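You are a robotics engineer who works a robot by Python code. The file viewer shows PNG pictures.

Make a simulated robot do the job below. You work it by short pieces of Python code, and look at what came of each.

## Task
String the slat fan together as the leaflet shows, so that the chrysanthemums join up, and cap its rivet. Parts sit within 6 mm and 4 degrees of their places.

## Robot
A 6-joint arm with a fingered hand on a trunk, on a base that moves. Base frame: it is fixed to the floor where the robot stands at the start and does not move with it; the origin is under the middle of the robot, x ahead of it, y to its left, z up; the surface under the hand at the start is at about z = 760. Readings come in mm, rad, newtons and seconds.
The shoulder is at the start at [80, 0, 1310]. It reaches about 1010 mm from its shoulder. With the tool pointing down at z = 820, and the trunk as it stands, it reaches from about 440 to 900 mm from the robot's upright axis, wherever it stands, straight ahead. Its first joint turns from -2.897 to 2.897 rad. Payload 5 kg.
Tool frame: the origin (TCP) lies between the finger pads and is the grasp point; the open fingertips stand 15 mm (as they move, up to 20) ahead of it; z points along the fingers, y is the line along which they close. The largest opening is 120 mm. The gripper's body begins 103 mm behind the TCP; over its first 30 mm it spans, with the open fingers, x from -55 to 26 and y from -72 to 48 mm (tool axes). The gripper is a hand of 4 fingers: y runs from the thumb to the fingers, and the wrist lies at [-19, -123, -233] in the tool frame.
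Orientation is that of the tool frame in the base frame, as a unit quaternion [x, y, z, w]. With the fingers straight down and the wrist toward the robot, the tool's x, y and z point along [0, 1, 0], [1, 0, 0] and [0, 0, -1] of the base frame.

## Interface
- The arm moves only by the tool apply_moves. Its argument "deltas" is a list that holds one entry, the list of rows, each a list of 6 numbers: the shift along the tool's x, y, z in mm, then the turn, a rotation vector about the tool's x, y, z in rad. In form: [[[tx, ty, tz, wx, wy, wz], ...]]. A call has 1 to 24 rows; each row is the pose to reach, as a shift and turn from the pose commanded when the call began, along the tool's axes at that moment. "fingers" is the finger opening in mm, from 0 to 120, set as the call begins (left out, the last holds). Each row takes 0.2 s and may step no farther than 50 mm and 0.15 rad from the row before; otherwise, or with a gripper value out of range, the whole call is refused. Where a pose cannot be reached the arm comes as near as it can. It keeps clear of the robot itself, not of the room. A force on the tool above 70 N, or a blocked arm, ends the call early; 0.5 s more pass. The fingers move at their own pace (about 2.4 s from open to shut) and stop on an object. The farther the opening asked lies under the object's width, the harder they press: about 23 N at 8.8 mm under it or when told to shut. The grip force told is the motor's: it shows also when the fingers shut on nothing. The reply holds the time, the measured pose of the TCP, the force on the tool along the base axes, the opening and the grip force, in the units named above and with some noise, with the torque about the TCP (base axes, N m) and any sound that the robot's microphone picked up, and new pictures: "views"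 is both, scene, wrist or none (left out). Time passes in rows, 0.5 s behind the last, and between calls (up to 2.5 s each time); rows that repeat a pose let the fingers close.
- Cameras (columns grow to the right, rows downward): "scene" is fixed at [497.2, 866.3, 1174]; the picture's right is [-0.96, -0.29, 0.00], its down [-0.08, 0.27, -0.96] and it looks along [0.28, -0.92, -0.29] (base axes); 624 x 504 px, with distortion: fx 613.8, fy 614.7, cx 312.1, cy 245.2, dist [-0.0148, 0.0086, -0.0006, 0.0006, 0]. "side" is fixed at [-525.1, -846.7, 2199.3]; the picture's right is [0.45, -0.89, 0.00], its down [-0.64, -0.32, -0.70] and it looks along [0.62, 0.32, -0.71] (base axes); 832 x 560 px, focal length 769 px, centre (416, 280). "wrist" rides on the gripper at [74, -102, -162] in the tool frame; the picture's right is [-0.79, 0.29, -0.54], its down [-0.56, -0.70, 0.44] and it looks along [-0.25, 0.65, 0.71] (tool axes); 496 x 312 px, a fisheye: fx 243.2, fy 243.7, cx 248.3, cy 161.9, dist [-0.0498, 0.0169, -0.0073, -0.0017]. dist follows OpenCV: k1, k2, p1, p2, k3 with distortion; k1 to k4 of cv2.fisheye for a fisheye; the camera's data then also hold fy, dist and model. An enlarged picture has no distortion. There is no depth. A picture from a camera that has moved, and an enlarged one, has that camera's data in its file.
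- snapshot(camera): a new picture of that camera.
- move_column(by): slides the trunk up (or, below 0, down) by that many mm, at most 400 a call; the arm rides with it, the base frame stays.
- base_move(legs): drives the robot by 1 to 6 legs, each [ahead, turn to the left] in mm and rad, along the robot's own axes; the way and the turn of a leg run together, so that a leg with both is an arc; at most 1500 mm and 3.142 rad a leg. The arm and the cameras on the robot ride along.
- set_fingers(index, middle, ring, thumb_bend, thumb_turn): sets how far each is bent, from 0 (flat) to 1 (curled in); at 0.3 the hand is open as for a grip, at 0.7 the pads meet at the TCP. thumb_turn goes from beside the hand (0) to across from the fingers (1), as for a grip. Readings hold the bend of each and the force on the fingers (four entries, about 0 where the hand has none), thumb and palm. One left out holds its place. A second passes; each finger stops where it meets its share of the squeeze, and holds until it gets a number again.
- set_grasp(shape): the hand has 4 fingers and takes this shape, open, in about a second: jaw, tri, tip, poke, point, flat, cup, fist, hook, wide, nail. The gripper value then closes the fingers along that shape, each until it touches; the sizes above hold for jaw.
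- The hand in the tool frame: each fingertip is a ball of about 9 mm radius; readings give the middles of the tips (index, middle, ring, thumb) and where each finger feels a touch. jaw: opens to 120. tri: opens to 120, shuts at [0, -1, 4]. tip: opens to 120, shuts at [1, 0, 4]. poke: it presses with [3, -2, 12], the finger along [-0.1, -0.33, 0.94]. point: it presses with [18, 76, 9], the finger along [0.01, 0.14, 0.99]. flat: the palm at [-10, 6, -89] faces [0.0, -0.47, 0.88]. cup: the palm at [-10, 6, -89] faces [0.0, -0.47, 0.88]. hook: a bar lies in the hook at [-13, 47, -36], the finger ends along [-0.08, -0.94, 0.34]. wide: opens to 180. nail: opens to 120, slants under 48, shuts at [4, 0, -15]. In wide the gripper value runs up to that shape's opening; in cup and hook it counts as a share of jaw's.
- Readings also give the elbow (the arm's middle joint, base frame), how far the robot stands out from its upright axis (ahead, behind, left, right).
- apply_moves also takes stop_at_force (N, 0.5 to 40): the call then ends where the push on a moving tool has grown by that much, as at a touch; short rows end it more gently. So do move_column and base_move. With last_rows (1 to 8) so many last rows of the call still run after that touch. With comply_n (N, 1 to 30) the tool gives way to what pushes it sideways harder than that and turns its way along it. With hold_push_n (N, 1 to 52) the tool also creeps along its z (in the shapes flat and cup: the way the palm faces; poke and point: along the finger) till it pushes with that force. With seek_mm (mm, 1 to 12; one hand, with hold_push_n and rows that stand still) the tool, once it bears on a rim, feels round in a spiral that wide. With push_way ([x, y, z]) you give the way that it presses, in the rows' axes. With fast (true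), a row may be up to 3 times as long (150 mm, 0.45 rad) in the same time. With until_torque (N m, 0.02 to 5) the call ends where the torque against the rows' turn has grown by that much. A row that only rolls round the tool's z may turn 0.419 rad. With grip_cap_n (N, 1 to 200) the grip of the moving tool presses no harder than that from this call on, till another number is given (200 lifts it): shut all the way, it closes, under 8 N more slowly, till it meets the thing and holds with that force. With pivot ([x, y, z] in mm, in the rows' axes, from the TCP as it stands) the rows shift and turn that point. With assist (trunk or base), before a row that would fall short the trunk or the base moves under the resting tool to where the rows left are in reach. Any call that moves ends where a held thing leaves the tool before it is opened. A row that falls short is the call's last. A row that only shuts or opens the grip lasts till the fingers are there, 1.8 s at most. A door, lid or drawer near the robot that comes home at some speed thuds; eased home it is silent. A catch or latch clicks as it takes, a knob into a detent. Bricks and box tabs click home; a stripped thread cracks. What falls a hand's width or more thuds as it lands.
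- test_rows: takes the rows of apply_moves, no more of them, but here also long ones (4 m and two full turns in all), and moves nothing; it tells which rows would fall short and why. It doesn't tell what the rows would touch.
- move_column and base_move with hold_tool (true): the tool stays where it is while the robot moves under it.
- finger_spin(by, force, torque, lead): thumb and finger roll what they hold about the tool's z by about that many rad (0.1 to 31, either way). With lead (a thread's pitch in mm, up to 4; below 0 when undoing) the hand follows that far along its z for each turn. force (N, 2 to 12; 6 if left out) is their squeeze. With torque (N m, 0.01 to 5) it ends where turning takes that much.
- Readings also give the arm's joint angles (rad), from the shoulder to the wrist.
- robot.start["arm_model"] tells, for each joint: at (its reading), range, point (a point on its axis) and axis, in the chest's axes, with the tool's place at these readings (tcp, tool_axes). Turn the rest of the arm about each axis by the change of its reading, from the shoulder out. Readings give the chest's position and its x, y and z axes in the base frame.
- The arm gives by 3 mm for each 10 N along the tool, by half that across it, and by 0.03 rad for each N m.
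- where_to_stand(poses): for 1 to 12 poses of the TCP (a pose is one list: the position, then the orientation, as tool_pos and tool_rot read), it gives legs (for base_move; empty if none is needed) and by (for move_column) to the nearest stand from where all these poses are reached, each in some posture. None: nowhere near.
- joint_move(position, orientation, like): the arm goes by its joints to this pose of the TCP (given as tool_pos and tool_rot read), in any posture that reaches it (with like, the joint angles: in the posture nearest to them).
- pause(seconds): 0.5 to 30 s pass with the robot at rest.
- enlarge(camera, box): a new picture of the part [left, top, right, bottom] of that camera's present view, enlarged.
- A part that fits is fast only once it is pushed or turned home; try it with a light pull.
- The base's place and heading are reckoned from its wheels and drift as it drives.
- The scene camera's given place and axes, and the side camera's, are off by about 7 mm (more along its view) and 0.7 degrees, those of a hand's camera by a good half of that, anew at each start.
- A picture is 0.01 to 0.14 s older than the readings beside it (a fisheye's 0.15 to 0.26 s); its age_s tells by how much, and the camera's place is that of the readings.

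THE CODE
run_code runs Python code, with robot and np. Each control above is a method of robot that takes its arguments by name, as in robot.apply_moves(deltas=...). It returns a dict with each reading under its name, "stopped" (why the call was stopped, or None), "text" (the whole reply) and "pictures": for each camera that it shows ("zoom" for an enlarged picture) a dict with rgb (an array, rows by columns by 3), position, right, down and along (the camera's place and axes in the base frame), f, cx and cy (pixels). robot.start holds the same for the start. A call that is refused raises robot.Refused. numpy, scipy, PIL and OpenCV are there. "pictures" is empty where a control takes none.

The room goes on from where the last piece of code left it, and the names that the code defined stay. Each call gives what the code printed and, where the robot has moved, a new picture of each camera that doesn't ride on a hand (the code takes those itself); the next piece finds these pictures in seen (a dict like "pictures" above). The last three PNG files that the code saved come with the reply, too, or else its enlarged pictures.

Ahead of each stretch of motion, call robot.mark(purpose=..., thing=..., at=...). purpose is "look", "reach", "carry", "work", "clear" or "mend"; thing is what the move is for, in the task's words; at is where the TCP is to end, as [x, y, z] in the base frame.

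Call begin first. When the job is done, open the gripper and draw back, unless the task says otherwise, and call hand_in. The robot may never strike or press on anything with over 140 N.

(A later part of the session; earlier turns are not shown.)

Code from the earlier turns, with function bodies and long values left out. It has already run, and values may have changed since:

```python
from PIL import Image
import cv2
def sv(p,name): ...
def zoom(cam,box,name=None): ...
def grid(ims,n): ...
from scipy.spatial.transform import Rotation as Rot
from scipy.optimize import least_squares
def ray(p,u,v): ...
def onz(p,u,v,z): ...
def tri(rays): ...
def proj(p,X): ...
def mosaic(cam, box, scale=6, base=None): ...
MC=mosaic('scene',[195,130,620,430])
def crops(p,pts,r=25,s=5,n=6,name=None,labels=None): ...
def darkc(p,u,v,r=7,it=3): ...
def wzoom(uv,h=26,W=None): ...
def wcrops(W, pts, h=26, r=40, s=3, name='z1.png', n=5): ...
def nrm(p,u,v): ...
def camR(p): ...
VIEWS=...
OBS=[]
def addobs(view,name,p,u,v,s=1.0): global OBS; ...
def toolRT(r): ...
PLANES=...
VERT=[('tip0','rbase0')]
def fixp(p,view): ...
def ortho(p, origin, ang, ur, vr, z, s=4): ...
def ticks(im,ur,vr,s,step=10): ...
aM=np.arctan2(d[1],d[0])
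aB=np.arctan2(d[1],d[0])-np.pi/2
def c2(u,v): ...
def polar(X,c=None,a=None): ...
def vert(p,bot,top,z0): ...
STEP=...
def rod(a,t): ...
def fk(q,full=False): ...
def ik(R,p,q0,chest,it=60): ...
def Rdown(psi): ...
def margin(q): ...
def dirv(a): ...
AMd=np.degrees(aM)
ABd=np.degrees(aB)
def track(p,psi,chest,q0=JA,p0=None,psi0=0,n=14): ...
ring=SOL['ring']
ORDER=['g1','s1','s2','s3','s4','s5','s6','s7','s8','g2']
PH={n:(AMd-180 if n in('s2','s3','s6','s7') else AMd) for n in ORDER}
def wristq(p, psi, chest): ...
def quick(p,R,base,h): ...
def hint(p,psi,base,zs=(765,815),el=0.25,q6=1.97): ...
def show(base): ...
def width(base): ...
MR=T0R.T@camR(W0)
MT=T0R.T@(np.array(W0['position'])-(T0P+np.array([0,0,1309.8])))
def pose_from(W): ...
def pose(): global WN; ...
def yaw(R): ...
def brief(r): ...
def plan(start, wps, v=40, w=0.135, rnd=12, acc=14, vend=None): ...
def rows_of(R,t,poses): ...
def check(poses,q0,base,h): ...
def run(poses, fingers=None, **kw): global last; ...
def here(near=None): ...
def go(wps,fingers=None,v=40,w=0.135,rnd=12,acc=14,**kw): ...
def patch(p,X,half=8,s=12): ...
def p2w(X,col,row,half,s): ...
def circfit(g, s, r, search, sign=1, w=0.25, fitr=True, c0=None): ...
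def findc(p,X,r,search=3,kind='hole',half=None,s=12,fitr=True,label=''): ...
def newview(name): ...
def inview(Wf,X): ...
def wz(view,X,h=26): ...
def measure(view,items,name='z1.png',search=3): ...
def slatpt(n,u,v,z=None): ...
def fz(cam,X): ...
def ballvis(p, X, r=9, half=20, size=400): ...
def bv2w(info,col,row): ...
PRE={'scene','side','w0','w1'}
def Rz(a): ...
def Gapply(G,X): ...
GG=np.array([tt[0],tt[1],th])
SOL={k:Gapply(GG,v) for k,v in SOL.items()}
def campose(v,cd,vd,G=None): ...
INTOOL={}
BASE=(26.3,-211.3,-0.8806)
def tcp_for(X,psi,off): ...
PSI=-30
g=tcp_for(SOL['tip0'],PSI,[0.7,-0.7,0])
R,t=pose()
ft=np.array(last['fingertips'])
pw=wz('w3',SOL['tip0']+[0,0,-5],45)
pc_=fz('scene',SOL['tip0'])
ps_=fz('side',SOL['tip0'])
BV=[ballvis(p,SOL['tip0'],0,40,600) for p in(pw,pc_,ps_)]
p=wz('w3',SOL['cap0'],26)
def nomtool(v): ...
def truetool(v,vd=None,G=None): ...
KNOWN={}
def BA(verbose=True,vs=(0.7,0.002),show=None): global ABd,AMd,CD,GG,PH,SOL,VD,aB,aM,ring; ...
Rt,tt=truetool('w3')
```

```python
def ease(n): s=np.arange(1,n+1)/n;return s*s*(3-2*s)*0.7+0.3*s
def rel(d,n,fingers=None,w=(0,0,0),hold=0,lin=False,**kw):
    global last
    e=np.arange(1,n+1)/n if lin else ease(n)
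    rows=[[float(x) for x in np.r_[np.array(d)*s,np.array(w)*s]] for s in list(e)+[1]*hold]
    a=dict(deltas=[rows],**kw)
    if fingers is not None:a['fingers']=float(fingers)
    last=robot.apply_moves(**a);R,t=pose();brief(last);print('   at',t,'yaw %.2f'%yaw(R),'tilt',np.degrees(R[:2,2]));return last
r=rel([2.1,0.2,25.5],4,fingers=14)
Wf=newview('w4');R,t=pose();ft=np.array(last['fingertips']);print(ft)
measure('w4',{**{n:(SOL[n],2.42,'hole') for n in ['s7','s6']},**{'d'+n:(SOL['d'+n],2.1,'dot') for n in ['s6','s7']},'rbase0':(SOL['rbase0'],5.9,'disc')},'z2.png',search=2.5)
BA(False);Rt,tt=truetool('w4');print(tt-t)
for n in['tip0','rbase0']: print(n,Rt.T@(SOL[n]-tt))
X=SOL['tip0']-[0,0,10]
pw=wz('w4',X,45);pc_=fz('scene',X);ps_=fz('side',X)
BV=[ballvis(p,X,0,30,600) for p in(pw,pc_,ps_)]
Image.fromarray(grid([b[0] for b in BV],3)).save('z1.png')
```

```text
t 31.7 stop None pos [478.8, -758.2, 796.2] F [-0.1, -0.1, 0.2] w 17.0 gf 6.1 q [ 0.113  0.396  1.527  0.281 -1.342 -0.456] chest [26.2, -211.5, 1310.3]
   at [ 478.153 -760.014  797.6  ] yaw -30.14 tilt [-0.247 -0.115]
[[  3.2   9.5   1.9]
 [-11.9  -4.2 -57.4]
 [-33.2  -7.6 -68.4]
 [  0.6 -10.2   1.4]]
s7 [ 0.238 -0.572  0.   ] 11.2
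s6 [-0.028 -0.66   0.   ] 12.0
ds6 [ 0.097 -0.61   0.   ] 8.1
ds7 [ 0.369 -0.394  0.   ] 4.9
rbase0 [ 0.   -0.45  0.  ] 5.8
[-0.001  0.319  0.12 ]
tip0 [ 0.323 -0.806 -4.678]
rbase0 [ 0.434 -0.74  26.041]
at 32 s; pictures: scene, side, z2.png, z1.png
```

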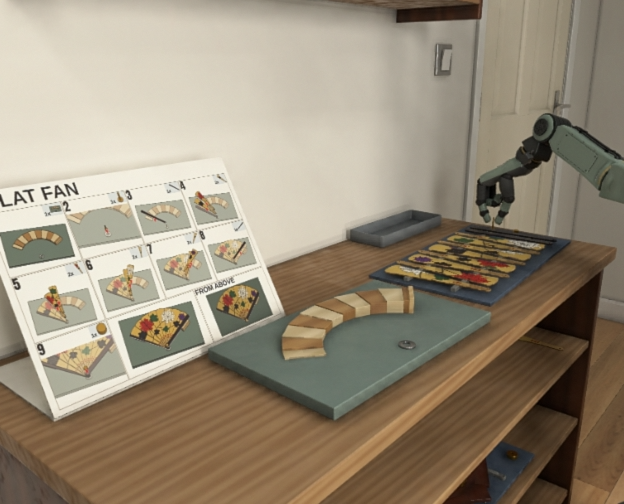

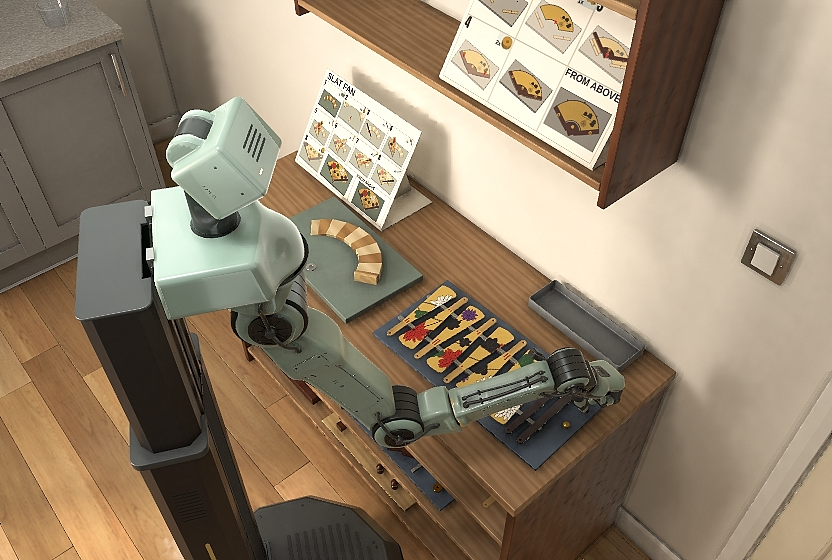

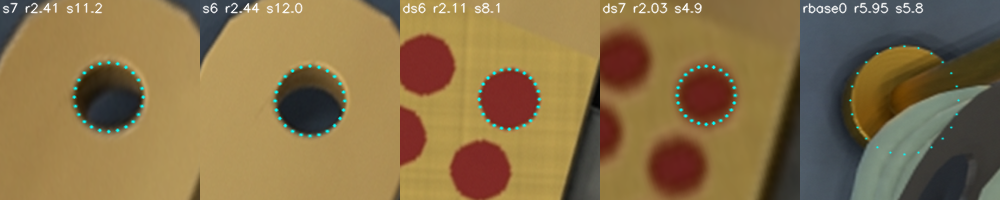

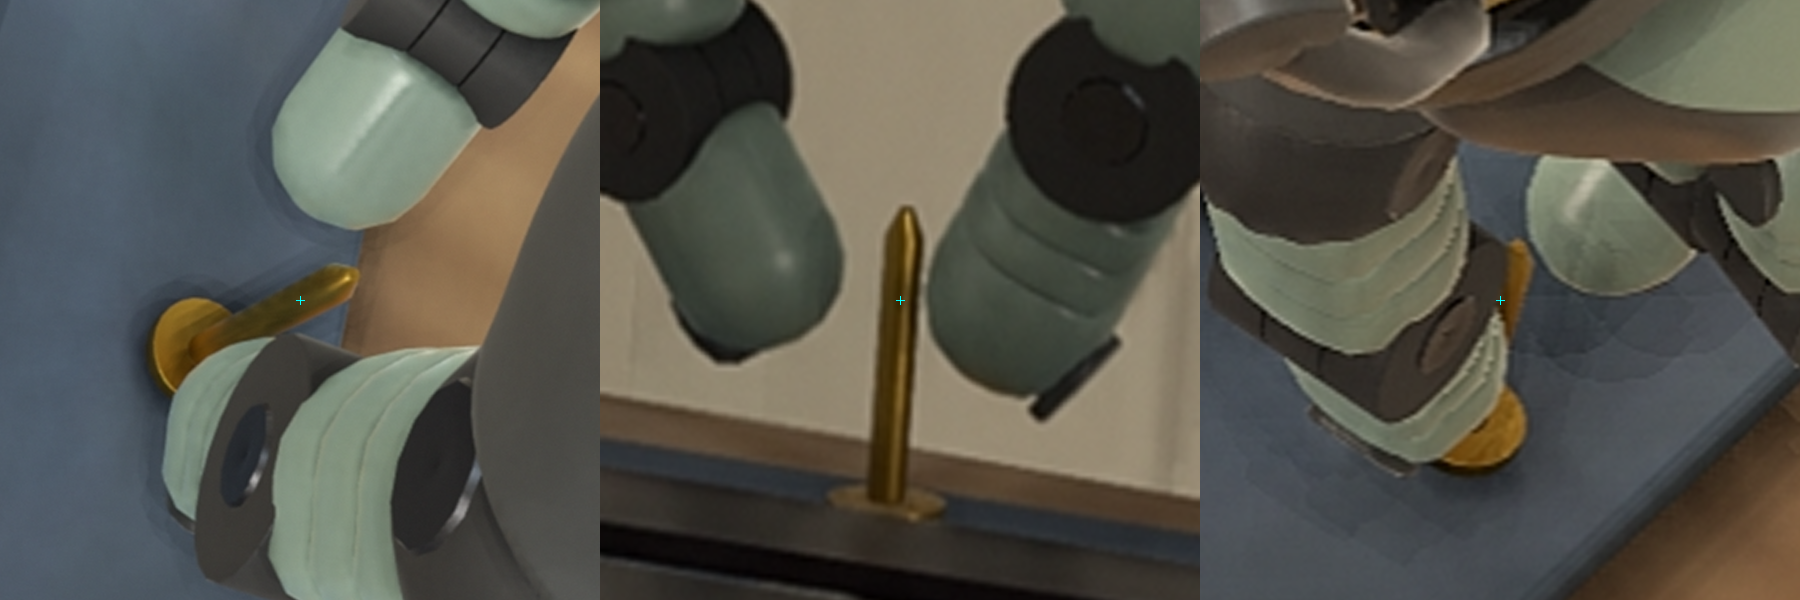

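```python
print(last['text'])
x=robot.test_rows(deltas=[[[0,0,0,0,0,0]]]);print(x['text'],x.keys())
a=tri([ray(pw,*proj(pw,bv2w(BV[0][1],353,148))[0]),ray(pc_,*proj(pc_,bv2w(BV[1][1],160,268))[0]),ray(ps_,*proj(ps_,bv2w(BV[2][1],412,208))[0])]);print(a,Rt.T@(a[0]-tt))
b=tri([ray(pw,*proj(pw,bv2w(BV[0][1],252,428))[0]),ray(pc_,*proj(pc_,bv2w(BV[1][1],412,308))[0])]);print(b,Rt.T@(b[0]-tt))
c=tri([ray(pw,*proj(pw,bv2w(BV[0][1],355,273))[0]),ray(pc_,*proj(pc_,bv2w(BV[1][1],307,207))[0]),ray(ps_,*proj(ps_,bv2w(BV[2][1],320,241))[0])]);print(c,Rt.T@(c[0]-tt))
```

```text
time: 31.7
tool_pos: [478.8, -758.2, 796.2]
tool_rot: [0.866, 0.499, -0.002, 0.0]
wrist_force: [-0.1, -0.1, 0.2]
wrist_torque: [0.03, 0.0, 0.01]
gripper_width: 17.0
gripper_force: 6.1
shape: tip
bend: [0.7, 0.94, 0.96, 0.65, 1.0]
finger forces: [1.9, 0.1, 0.0, 0.0, 1.8, 0.0]
fingertips: [[3.2, 9.5, 1.9], [-11.9, -4.2, -57.4], [-33.2, -7.6, -68.4], [0.6, -10.2, 1.4]]
touch: [[1.9, 2.7, 2.3], -, -, [1.7, -1.1, 2.1]]
joint angles: [0.113, 0.396, 0.0, 1.527, 0.281, -1.342, -0.456]
elbow: [181.0, -435.5, 948.3]
joints allow a turn about the tool's z of: [2.443, -1.396]
trunk travel left (down, up): [-589.0, 251.0]
robot x, y, heading: [25.6, -214.6, -0.88]
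stands out: [769.0, 296.0, 338.0, 338.0]
chest position: [26.2, -211.5, 1310.3]
chest axes: [[0.6364, -0.7714, -0.0001], [0.7714, 0.6364, 0.0001], [0.0, -0.0001, 1.0]]
every row is in reach
fingertips at the last pose, as now bent (base frame): [[489.0, -761.0, 795.0], [470.0, -767.0, 855.0], [456.0, -783.0, 865.0], [471.0, -753.0, 796.0]] dict_keys(['stopped', 'text', 'every row is in reach', 'fingertips at the last pose, as now bent (base frame)', 'pictures'])
(array([ 492.508, -766.369,  793.601]), [np.float64(1.2353949176040184), np.float64(1.024299671666457), np.float64(0.28153873243281646)]) [ 1.451 15.776  4.076]
(array([ 465.583, -750.914,  793.918]), [np.float64(1.1709485285468533), np.float64(1.170948528546756)]) [  1.305 -15.269   3.83 ]
(array([ 477.747, -759.216,  802.145]), [np.float64(0.12134095744396074), np.float64(0.2642528357433103), np.float64(0.31028858952521104)]) [ 0.19  -0.6   -4.425]
at 32 s; pictures: scene, side
```

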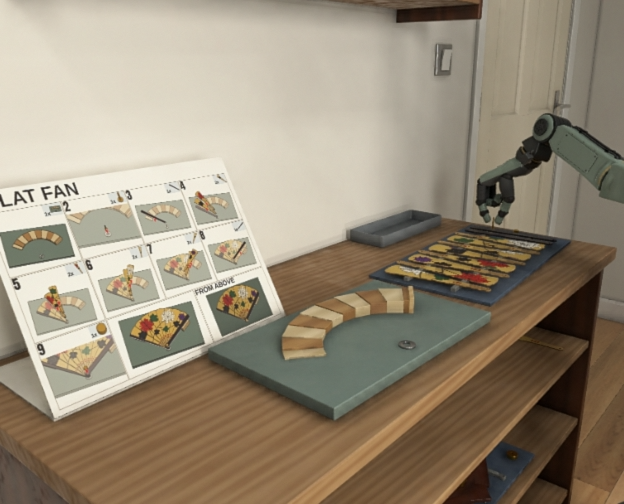

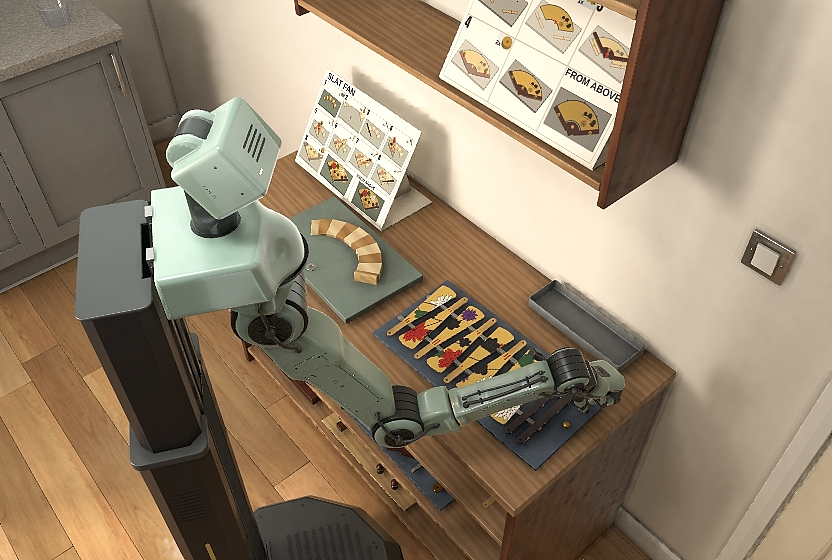

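```python
pose()
pw=wz('w4',X,45);pc_=fz('scene',X);ps_=fz('side',X)
print(pw['age_s'],pc_['age_s'],pw['position'],WN['position'],VIEWS['w4']['t'])
BV=[ballvis(p,X,0,30,600) for p in(pw,pc_,ps_)]
Image.fromarray(grid([b[0] for b in BV],3)).save('z1.png')
```

```text
0.222 0.106 [ 430.484 -650.415  958.566] [ 427.4 -644.1  959.2] [ 427.4 -644.1  959.2]
at 32 s; pictures: z1.png
```

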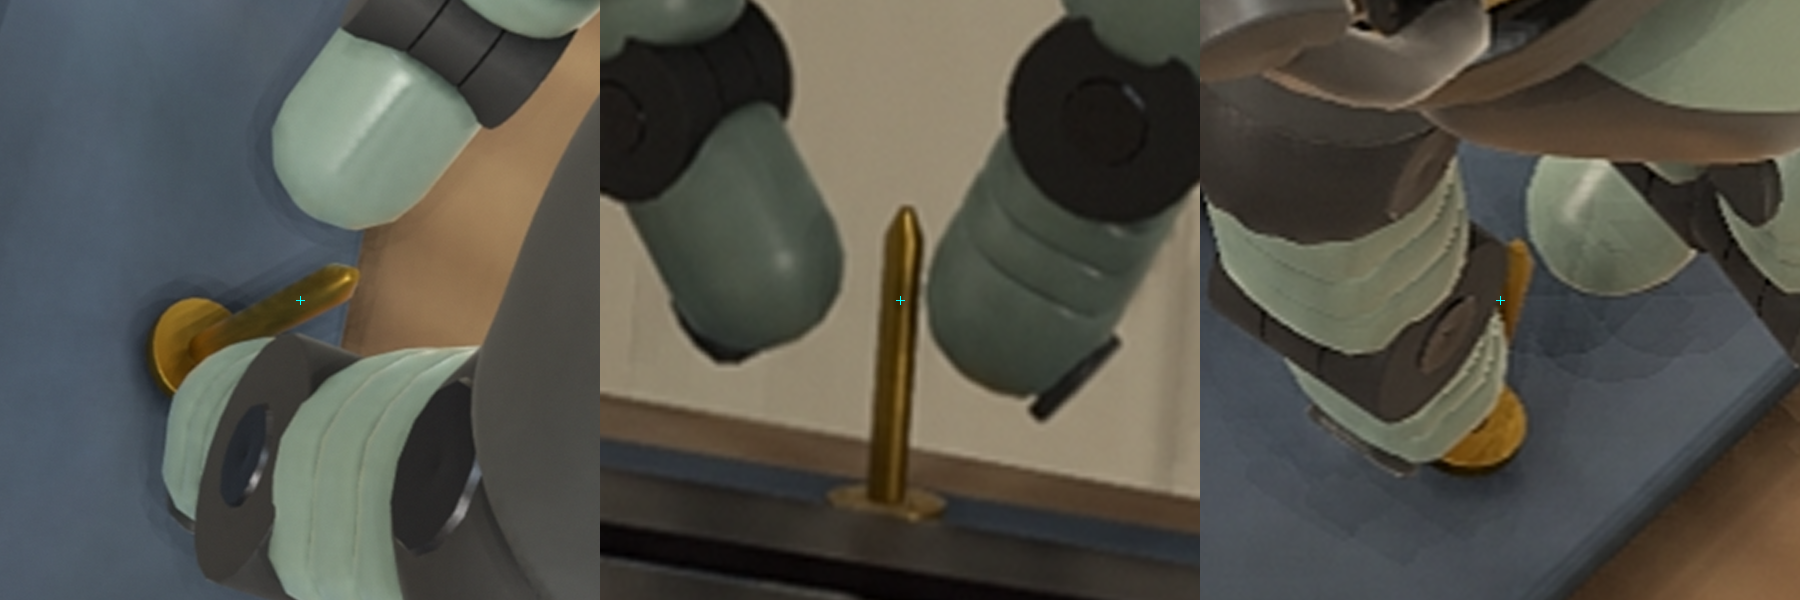

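```python
r=rel([0,0,0],1,fingers=0,grip_cap_n=8)
print(last['text'])
pw=wz('w4',X,45);pc_=fz('scene',X);ps_=fz('side',X)
BV=[ballvis(p,X,0,30,600) for p in(pw,pc_,ps_)]
Image.fromarray(grid([b[0] for b in BV],3)).save('z1.png')
```

```text
t 32.4 stop stopped in row 1: the held thing left the tool; the commanded pose is now the measured one pos [478.8, -758.2, 796.5] F [0.5, 0.1, 0.0] w 13.1 gf 8.2 q [ 0.113  0.396  1.529  0.281 -1.342 -0.454] chest [26.2, -211.4, 1310.3]
   at [ 478.168 -759.974  797.848] yaw -30.15 tilt [-0.24  -0.135]
time: 32.4
tool_pos: [478.8, -758.2, 796.5]
tool_rot: [0.866, 0.499, -0.002, 0.0]
wrist_force: [0.5, 0.1, 0.0]
mean force: [-0.49, -0.02, 0.12]
wrist_torque: [-0.04, -0.03, -0.04]
gripper_width: 13.1
gripper_force: 8.2
shape: tip
bend: [0.7, 0.94, 0.96, 0.67, 1.0]
finger forces: [1.1, 0.0, 0.1, 0.0, 1.0, 0.0]
fingertips: [[3.1, 9.7, 4.0], [-11.8, -3.4, -58.5], [-33.2, -7.6, -68.4], [0.1, -9.8, 2.0]]
touch: [[1.2, 2.5, 3.1], -, -, [0.7, -1.2, 2.7]]
joint angles: [0.113, 0.396, 0.0, 1.529, 0.281, -1.342, -0.454]
elbow: [181.0, -435.5, 948.3]
joints allow a turn about the tool's z of: [2.443, -1.396]
trunk travel left (down, up): [-589.0, 251.0]
robot x, y, heading: [25.6, -214.6, -0.88]
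stands out: [769.0, 296.0, 338.0, 338.0]
chest position: [26.2, -211.4, 1310.3]
chest axes: [[0.6364, -0.7714, -0.0001], [0.7714, 0.6364, 0.0], [0.0, 0.0, 1.0]]
stopped in row 1: the held thing left the tool; the commanded pose is now the measured one
at 32 s; pictures: scene, side, z1.png
```

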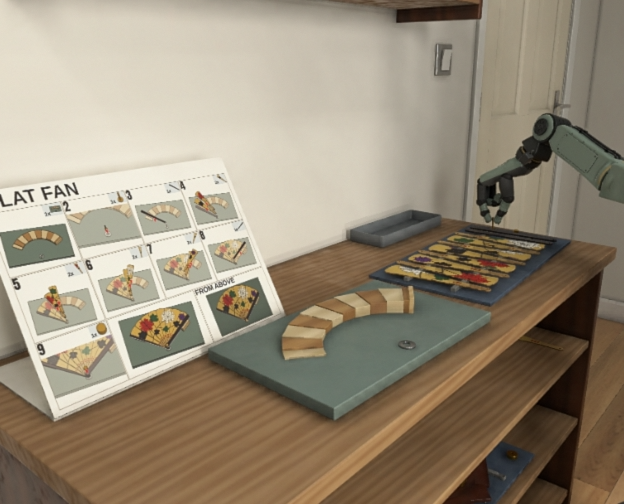

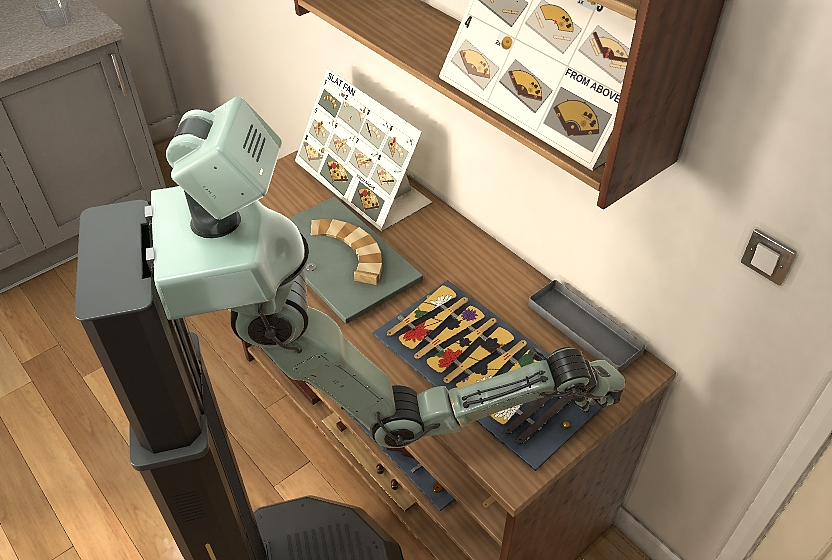

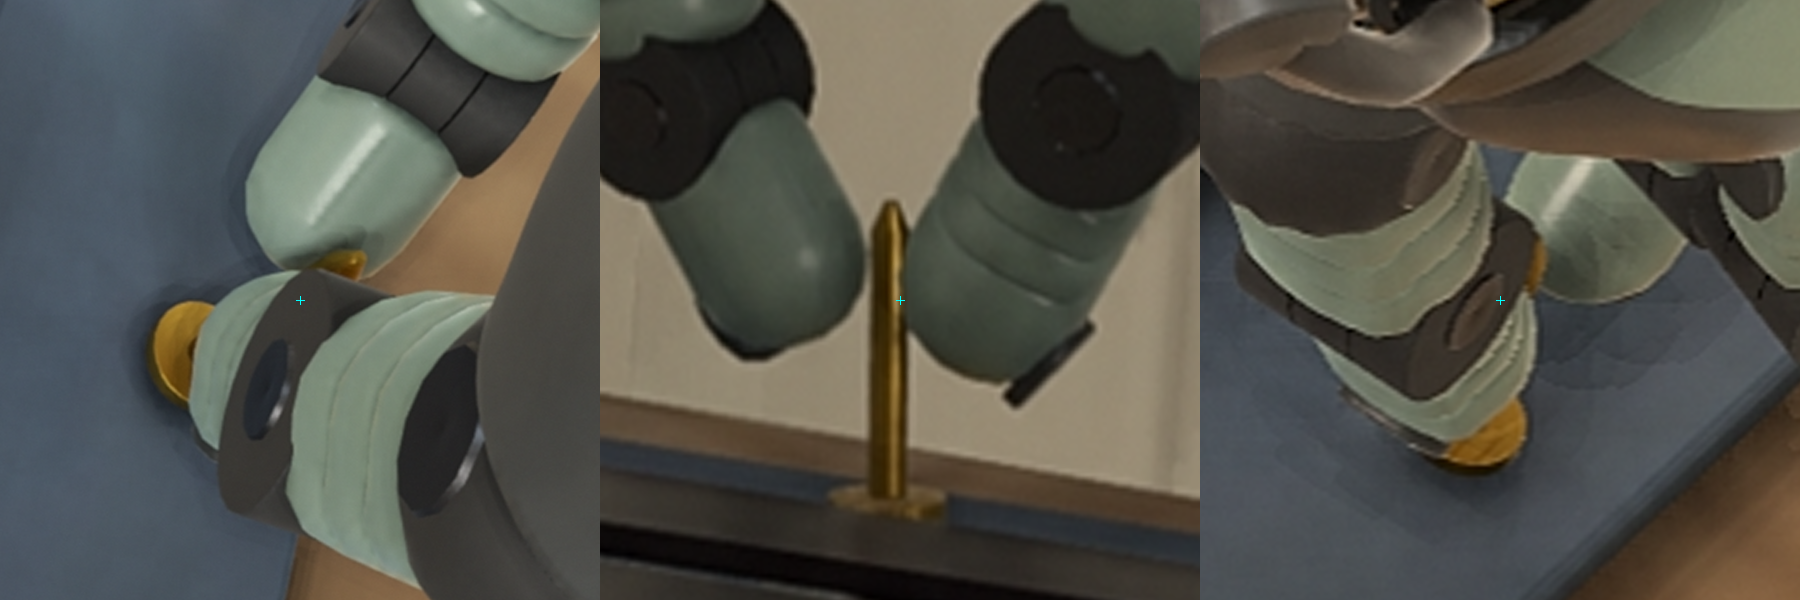

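```python
last=robot.pause(seconds=1.0)
print(last['text']);pose()
pw=wz('w4',X,45);pc_=fz('scene',X);ps_=fz('side',X)
BV=[ballvis(p,X,0,30,600) for p in(pw,pc_,ps_)]
Image.fromarray(grid([b[0] for b in BV],3)).save('z1.png')
```

```text
time: 33.4
tool_pos: [478.8, -758.2, 796.4]
tool_rot: [0.866, 0.499, -0.002, 0.0]
wrist_force: [-0.1, -0.4, -0.5]
mean force: [-0.01, 0.19, 0.18]
wrist_torque: [0.05, 0.0, 0.0]
gripper_width: 12.0
gripper_force: 7.9
shape: tip
bend: [0.7, 1.0, 1.0, 0.67, 1.0]
finger forces: [3.3, 0.0, 0.1, 0.1, 3.3, 0.0]
fingertips: [[3.0, 9.6, 3.2], [-10.6, -2.6, -68.4], [-33.0, -6.3, -77.1], [1.0, -9.8, 2.0]]
touch: [[2.1, 3.1, 3.3], -, -, [1.8, -1.1, 2.0]]
joint angles: [0.113, 0.396, 0.0, 1.529, 0.281, -1.342, -0.456]
elbow: [181.0, -435.5, 948.3]
trunk travel left (down, up): [-589.0, 251.0]
robot x, y, heading: [25.6, -214.6, -0.88]
stands out: [770.0, 296.0, 338.0, 338.0]
chest position: [26.2, -211.4, 1310.3]
chest axes: [[0.6364, -0.7714, -0.0001], [0.7714, 0.6364, 0.0], [0.0, -0.0001, 1.0]]
at 33 s; pictures: scene, side, z1.png
```

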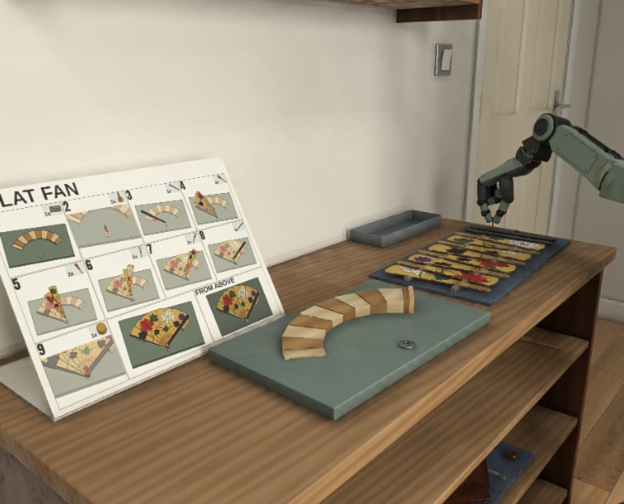

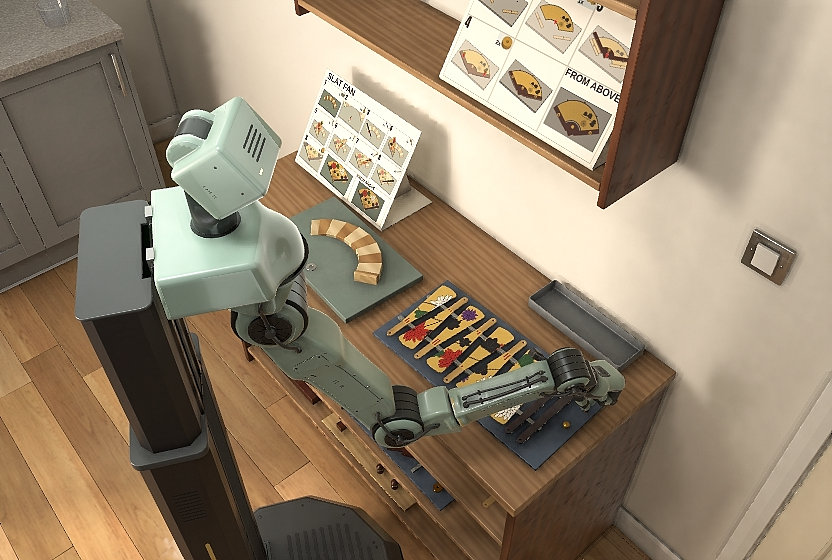

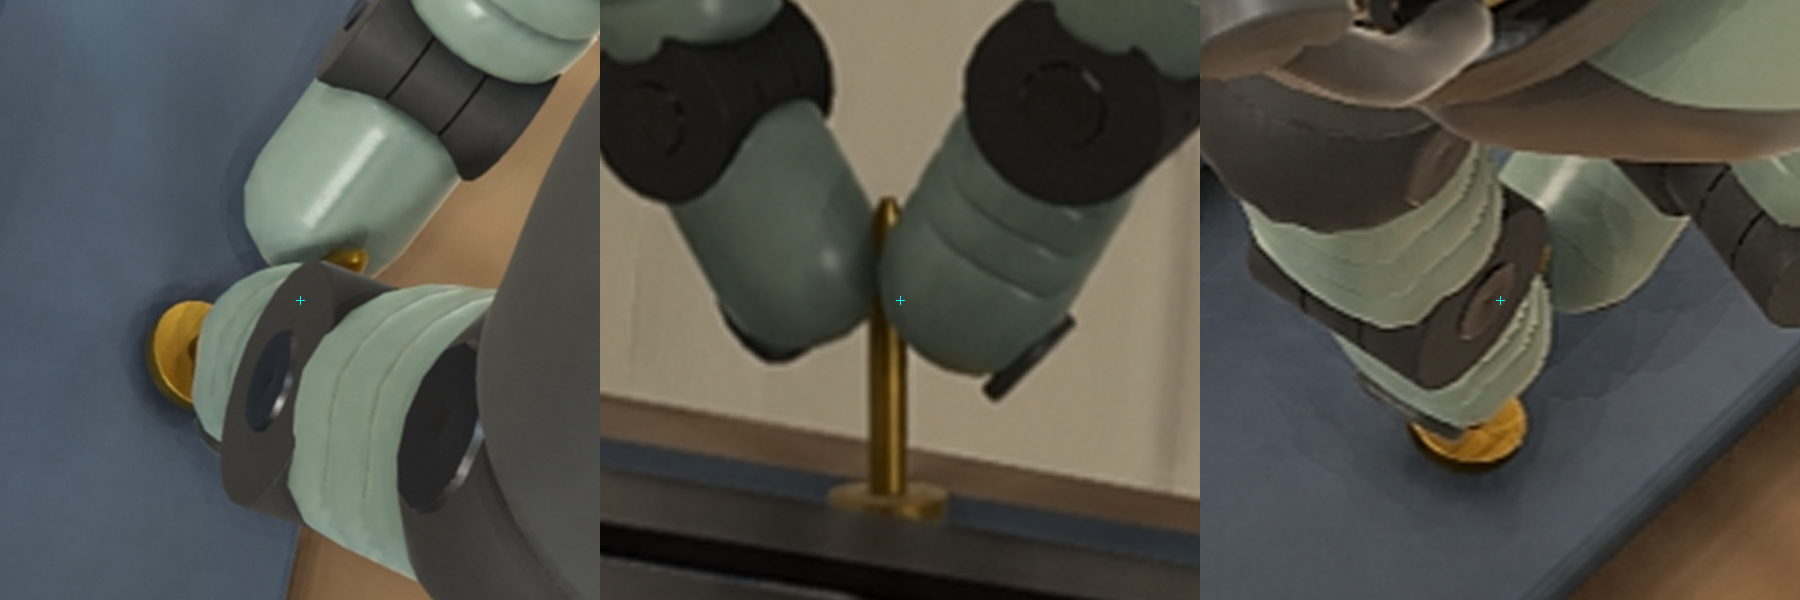

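```python
def jq(): return np.array(last['joint angles'])
def hch(): return last['chest position'][2]
h=here();PSI=10
g=tcp_for(SOL['ring'],PSI,[0.5,-0.7,0])
ps=plan(h,[(h[0],h[1],862,h[3]),(g[0],g[1],862,PSI),(g[0],g[1],823,PSI)],rnd=22)
print(len(ps),check(ps,jq(),BASE,hch()));print(ps[:4],ps[-4:])
robot.mark(purpose='carry',thing='rivet',at=[float(g[0]),float(g[1]),811.0])
r=run(ps);print(last['fingertips'],last['finger forces'],last.get('touch'))
Wf=newview('w5');R,t=pose()
X=t+R@[0.5,-0.7,25]
pw=wz('w5',X,45);pc_=fz('scene',X);ps_=fz('side',X)
BV=[ballvis(p,X,0,35,700) for p in(pw,pc_,ps_)]
Image.fromarray(grid([b[0] for b in BV],3)).save('z1.png')
Image.fromarray(WN['rgb']).resize((992,624),Image.LANCZOS).save('z2.png')
```

```text
25 {'margin': np.float64(0.37), 'elbow': np.float64(1.54), 'err': np.float64(0.0), 'q': array([-1.422,  0.318,  0.   ,  1.725, -0.22 , -1.434,  0.329])}
[[ 478.163 -759.968  807.843  -30.146]
 [ 478.165 -759.958  831.925  -30.146]
 [ 480.396 -746.803  861.318  -29.466]
 [ 486.877 -708.601  862.     -27.493]] [[603.596 -20.509 862.      8.041]
 [609.457  14.045 856.501   9.825]
 [610.029  17.419 833.001   9.999]
 [610.032  17.433 823.     10.   ]]
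t 39.5 stop None pos [609.5, 16.0, 823.4] F [0.5, 0.6, 0.2] w 11.9 gf 7.9 q [-1.421  0.319  1.728 -0.215 -1.438  0.326] chest [26.5, -211.1, 1310.3]
   at [610.12   16.544 823.505] yaw 9.93 tilt [-0.129  0.131]
[[3.0, 9.6, 3.2], [-10.6, -2.6, -68.4], [-32.9, -5.3, -77.2], [1.0, -8.6, 2.7]] [3.2, 0.0, 0.1, 0.0, 3.1, 0.0] [[1.3, 2.6, 2.5], None, None, [0.7, -0.6, 2.4]]
at 39 s; pictures: scene, side, z2.png
```

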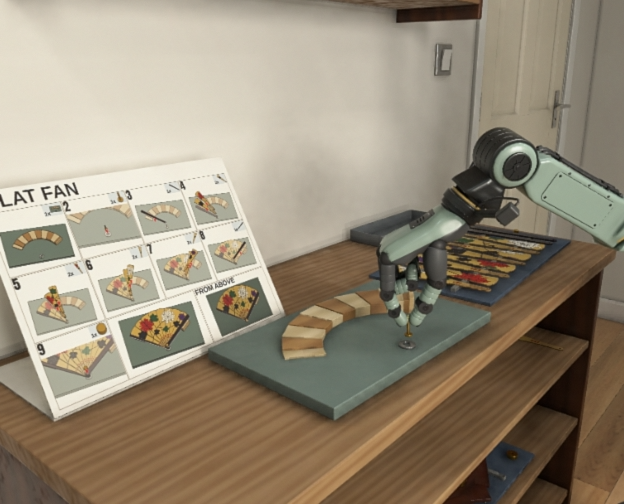

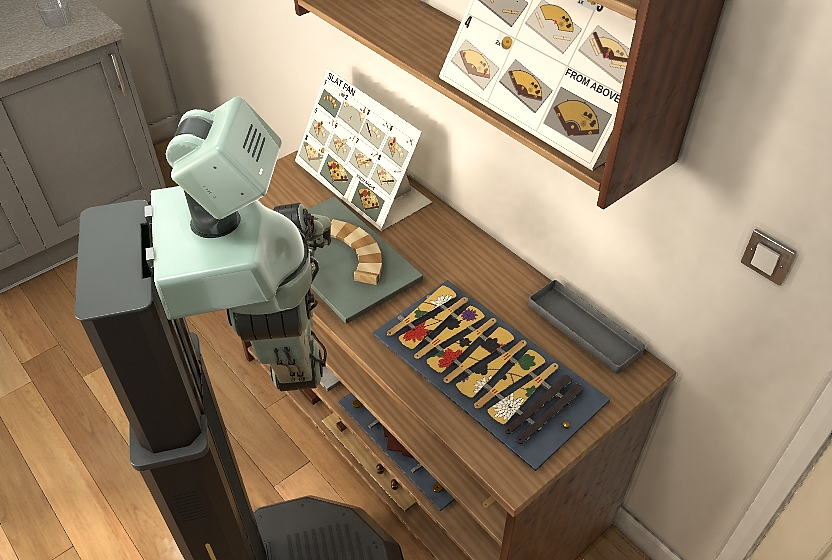

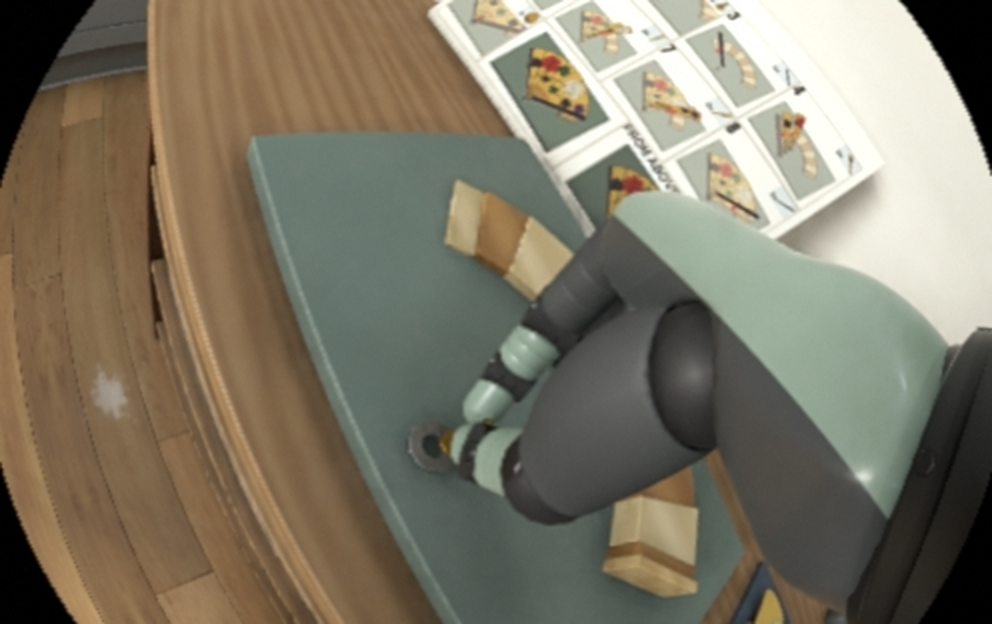

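```python
Image.fromarray(grid([b[0] for b in BV[:2]],2)).save('z1.png')
ZS=[3]+[6.8+2.07*k for k in range(9)]
PCn=fixp(MC,'scene')
for i in range(10):
    for j,s in enumerate('io'):
        n='st%d%s'%(i,s);addobs('scene',n,MC,*c2(*STEP[i][j]),s=1.0)
        SOL[n]=onz(PCn,*c2(*STEP[i][j]),SOL['ring'][2]-3+ZS[i])
    PLANES.append(['st%di'%i,'st%do'%i])
def pick(view,ns,half=8,size=240,name='z2.png',h=26):
    global PK
    PK={};ims=[]
    for n in ns:
        p=wz(view,SOL[n],h) if VIEWS[view]['cam']=='wrist' else fz(view,SOL[n])
        im,info=ballvis(p,SOL[n],0,half,size);PK[n]=(p,info,view)
        cv2.putText(im,n,(2,12),0,0.45,(255,255,255),1,cv2.LINE_AA);im[:,-1]=255;im[-1]=255;ims.append(im)
    Image.fromarray(grid(ims,min(len(ims),5))).save(name)
def setpk(d,s=2):
    for n,(c,r) in d.items():
        p,info,view=PK[n];sz=info[4];addobs(view,n,p,*proj(p,bv2w(info,c%sz,r%sz))[0],s=s)
pick('w5',['st0i','st0o','st1i','st1o','st2i','st2o','wallI','wallO','bNL','bFL'])
```

```text
at 39 s; pictures: z1.png, z2.png
```

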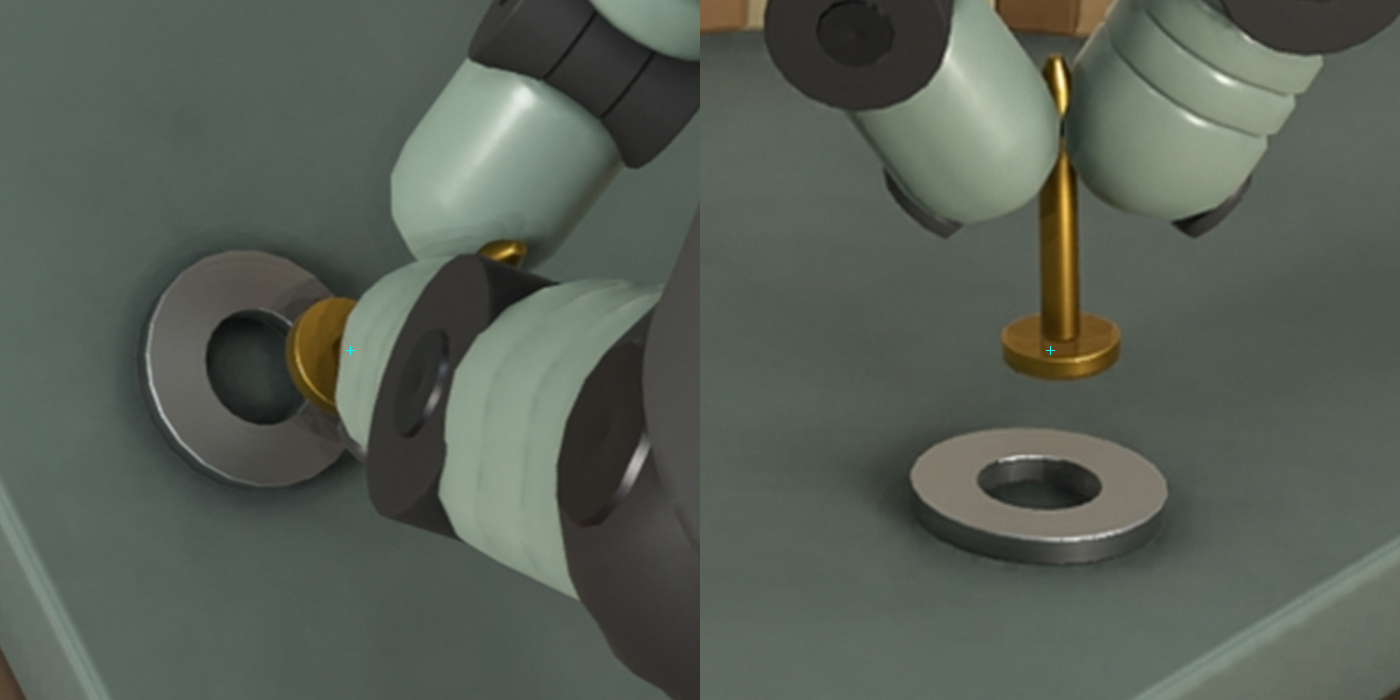

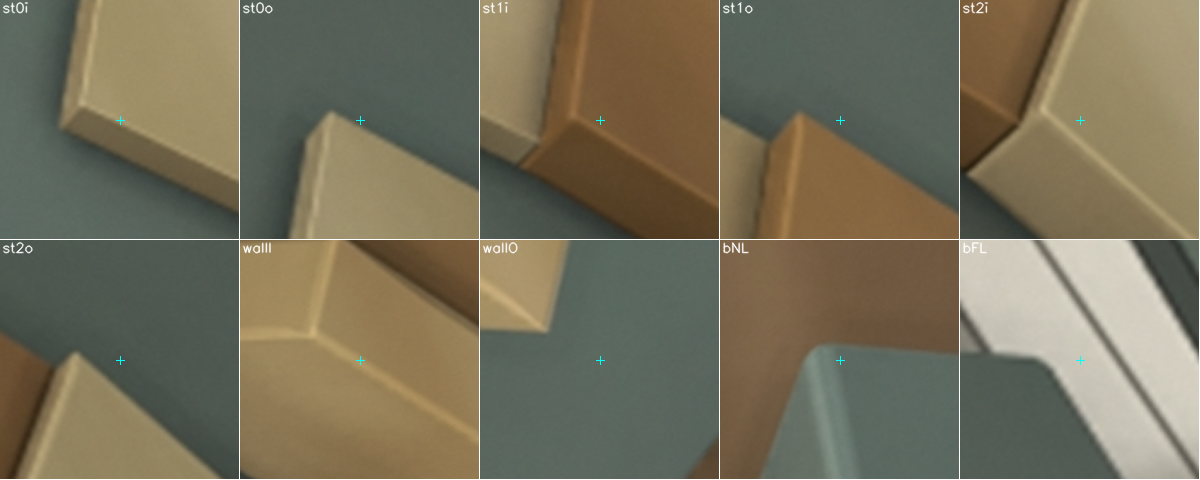

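```python
setpk({'st0i':(83,105),'st0o':(331,113),'st1i':(575,118),'st1o':(800,114),'st2i':(1043,110),'st2o':(76,353),'wallI':(315,336),'wallO':(548,331)},s=1.5)
setpk({'bNL':(820,346),'bFL':(1043,359)},s=4)
def ellipse_c(p,info,pts,z,r=None,nrm_=None):
    # points on a level circle picked in a ballvis picture -> centre on the plane z
    P=np.array([onz(p,*proj(p,bv2w(info,*q))[0],z) for q in pts])
    f=lambda x:np.hypot(P[:,0]-x[0],P[:,1]-x[1])-(r or x[2])
    s=least_squares(f,np.r_[P[:,:2].mean(0),5]);return np.r_[s.x[:2],z],s.x[2],np.abs(s.fun).max()
Y,vis,s_=findc(pw,SOL['ring'],6.3,3.5,'hole',half=17);print(Y-SOL['ring'])
Y2,vis2,s_=findc(pw,Y,13,1,'disc',half=17);print(Y2-SOL['ring'])
addobs('w5','ring',pw,*proj(pw,Y)[0],s=0.8)
addobs('w5','tip5',pw,*proj(pw,bv2w(BV[0][1],524,247))[0],s=2);addobs('scene','tip5',pc_,*proj(pc_,bv2w(BV[1][1],356,56))[0],s=1)
BA(show=['ring','tip5','st0i','st0o','st1i','st2i','wallI'])
pw=fixp(pw,'w5');pc_=fixp(pc_,'scene')
Image.fromarray(grid([vis,vis2],2)).save('z2.png')
H0=SOL['tip5']-[0,0,31]
BV=[ballvis(p,H0,0,10,700) for p in(pw,pc_)]
Image.fromarray(grid([b[0] for b in BV],2)).save('z1.png')
```

```text
[-0.417  2.672  0.   ]
[-0.439  2.67   0.   ]
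cost 29.16336302588721 G [-5.979 -0.153 -0.04 ] aM,aB -21.973519563152884 -27.209994919871527
scene [ -7.639  -2.128 -11.941] [ 0.203 -0.504 -0.183]
side [ 1.607 -0.147 -9.065] [-0.343 -0.218  0.209]
wrist [ 4.416 -1.686  4.979] [-0.21   0.214 -0.31 ]
w2 [0.499 0.491 0.227] [-0.276 -1.075 -0.867]
w3 [-0.329 -0.749 -1.086] [0.789 0.813 0.606]
w4 [-0.028  0.402 -0.192] [-0.504  0.057  0.204]
w5 [-0.122 -0.191  0.895] [-2.844 -1.794 -0.013]
ring [609.967  19.307 783.528] [0.913 0.941 0.71 ]
tip5 [611.916  16.018 828.877] [0.945 1.005 0.763]
st0i [718.184  82.325 783.543] [1.065 1.087 0.746]
st0o [771.365 109.58  783.516] [1.149 1.162 0.748]
st1i [726.892  64.356 787.057] [1.062 1.078 0.746]
st2i [734.056  41.907 789.324] [1.055 1.068 0.744]
wallI [ 614.307 -107.232  807.616] [0.84  0.924 0.742]
at 39 s; pictures: z2.png, z1.png
```

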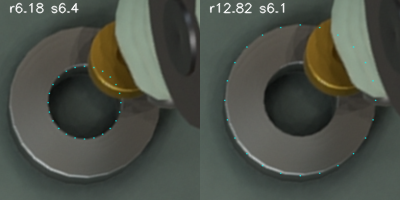

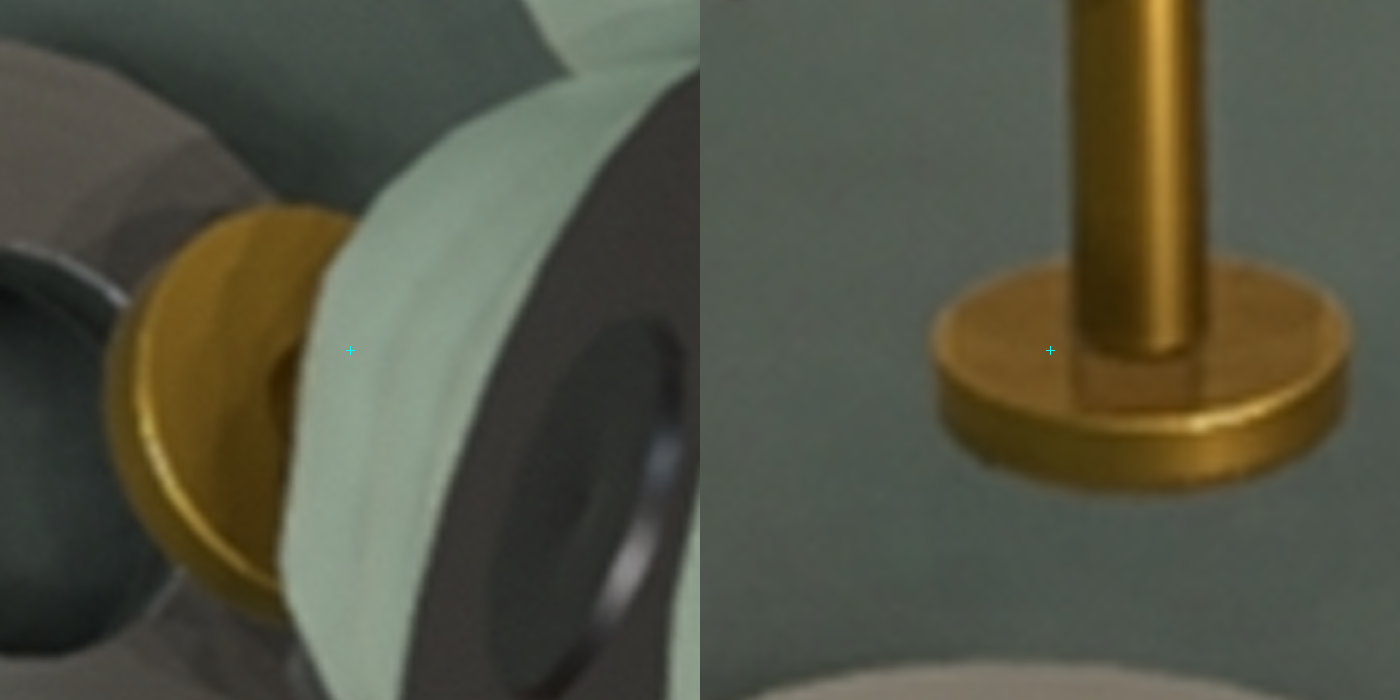

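```python
def bray(p,info,q): return ray(p,*proj(p,bv2w(info,*q))[0])
wr=[bray(pw,BV[0][1],q) for q in [(300,206),(215,226),(160,290),(135,365),(142,440),(183,522),(238,573),(275,594),(350,217)]]
so,sd_=bray(pc_,BV[1][1],(443,341))
tipX=SOL['tip5']
def f(H):
    n=(tipX-H)/np.linalg.norm(tipX-H);r=[]
    for o,d in wr:
        P=o+d*((H-o)@n)/(d@n);r.append(np.linalg.norm(P-H)-5.95)
    return np.r_[r,3*np.cross(H-so,sd_)]
s=least_squares(f,H0);H=s.x;print(H,s.fun,np.linalg.norm(tipX-H))
n=(tipX-H)/np.linalg.norm(tipX-H);print('lean',np.degrees(n[:2]))
rl=tri([ray(pw,*proj(fixp(pw,'w5'),SOL['ring'])[0]),ray(pc_,*proj(pc_,SOL['ring'])[0])])
print('head-ring',H-SOL['ring'],'bottom',H-2*n-SOL['ring'])
Y,vis,s_=findc(pc_,SOL['ring'],6.3,1,'hole',half=17);Y2,vis2,s_=findc(pw,SOL['ring'],6.3,1,'hole',half=17);print(Y-SOL['ring'],Y2-SOL['ring'])
Rt,tt=truetool('w5');print(tt-t,Rt.T@(H-tt),Rt.T@(tipX-tt))
```

```text
[609.303  16.16  798.568] [ 0.182 -0.039 -0.246 -0.069  0.044  0.079  0.014  0.005  0.29   0.078  0.062 -0.12 ] 30.42163011604287
lean [ 4.921 -0.267]
head-ring [-0.664 -3.147 15.04 ] bottom [-0.836 -3.138 13.047]
[ 0.16  -0.041  0.   ] [-0.051 -0.001  0.   ]
[ 0.168 -0.653  1.256] [ 0.446 -0.909 26.193] [-0.158  1.624 -4.117]
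at 39 s; pictures: none, as the robot has not moved
```

```python
def movept(Xc,Xd,rv=(0,0,0),n=3,**kw):
    R,t=pose();E=Rot.from_rotvec(rv).as_matrix()
    t2=np.array(Xd)+E@(t-np.array(Xc))
    return rel(R.T@(t2-t),n,w=R.T@np.array(rv,float),**kw)
rv=np.cross(n,[0,0,1])
R5,t5=pose();Hb=H-2*n-(tt-t)
r=movept(Hb,Hb+(SOL['ring']+[0,0,2]-(H-2*n)),rv,3)
Wf=newview('w6');R,t=pose()
VD['w6']=VD['w5'].copy()
H0=SOL['ring']+[0,0,4]
pw=wz('w6',H0,30);pc_=fz('scene',H0+[0,0,15])
BV=[ballvis(p,H0,0,16,800) for p in(pw,pc_)]
Image.fromarray(grid([b[0] for b in BV],2)).save('z1.png')
BV2=[ballvis(p,H0+[0,0,30.5],0,6,300) for p in(pw,pc_)]
Image.fromarray(grid([b[0] for b in BV2],2)).save('z2.png')
```

```text
t 40.5 stop None pos [610.0, 20.2, 813.7] F [0.5, -0.1, 0.2] w 11.9 gf 7.8 q [-1.452  0.267  1.74  -0.283 -1.33   0.36 ] chest [26.2, -211.2, 1310.3]
   at [609.643  19.04  814.996] yaw 9.99 tilt [ 4.995 -0.279]
at 40 s; pictures: scene, side, z1.png, z2.png
```

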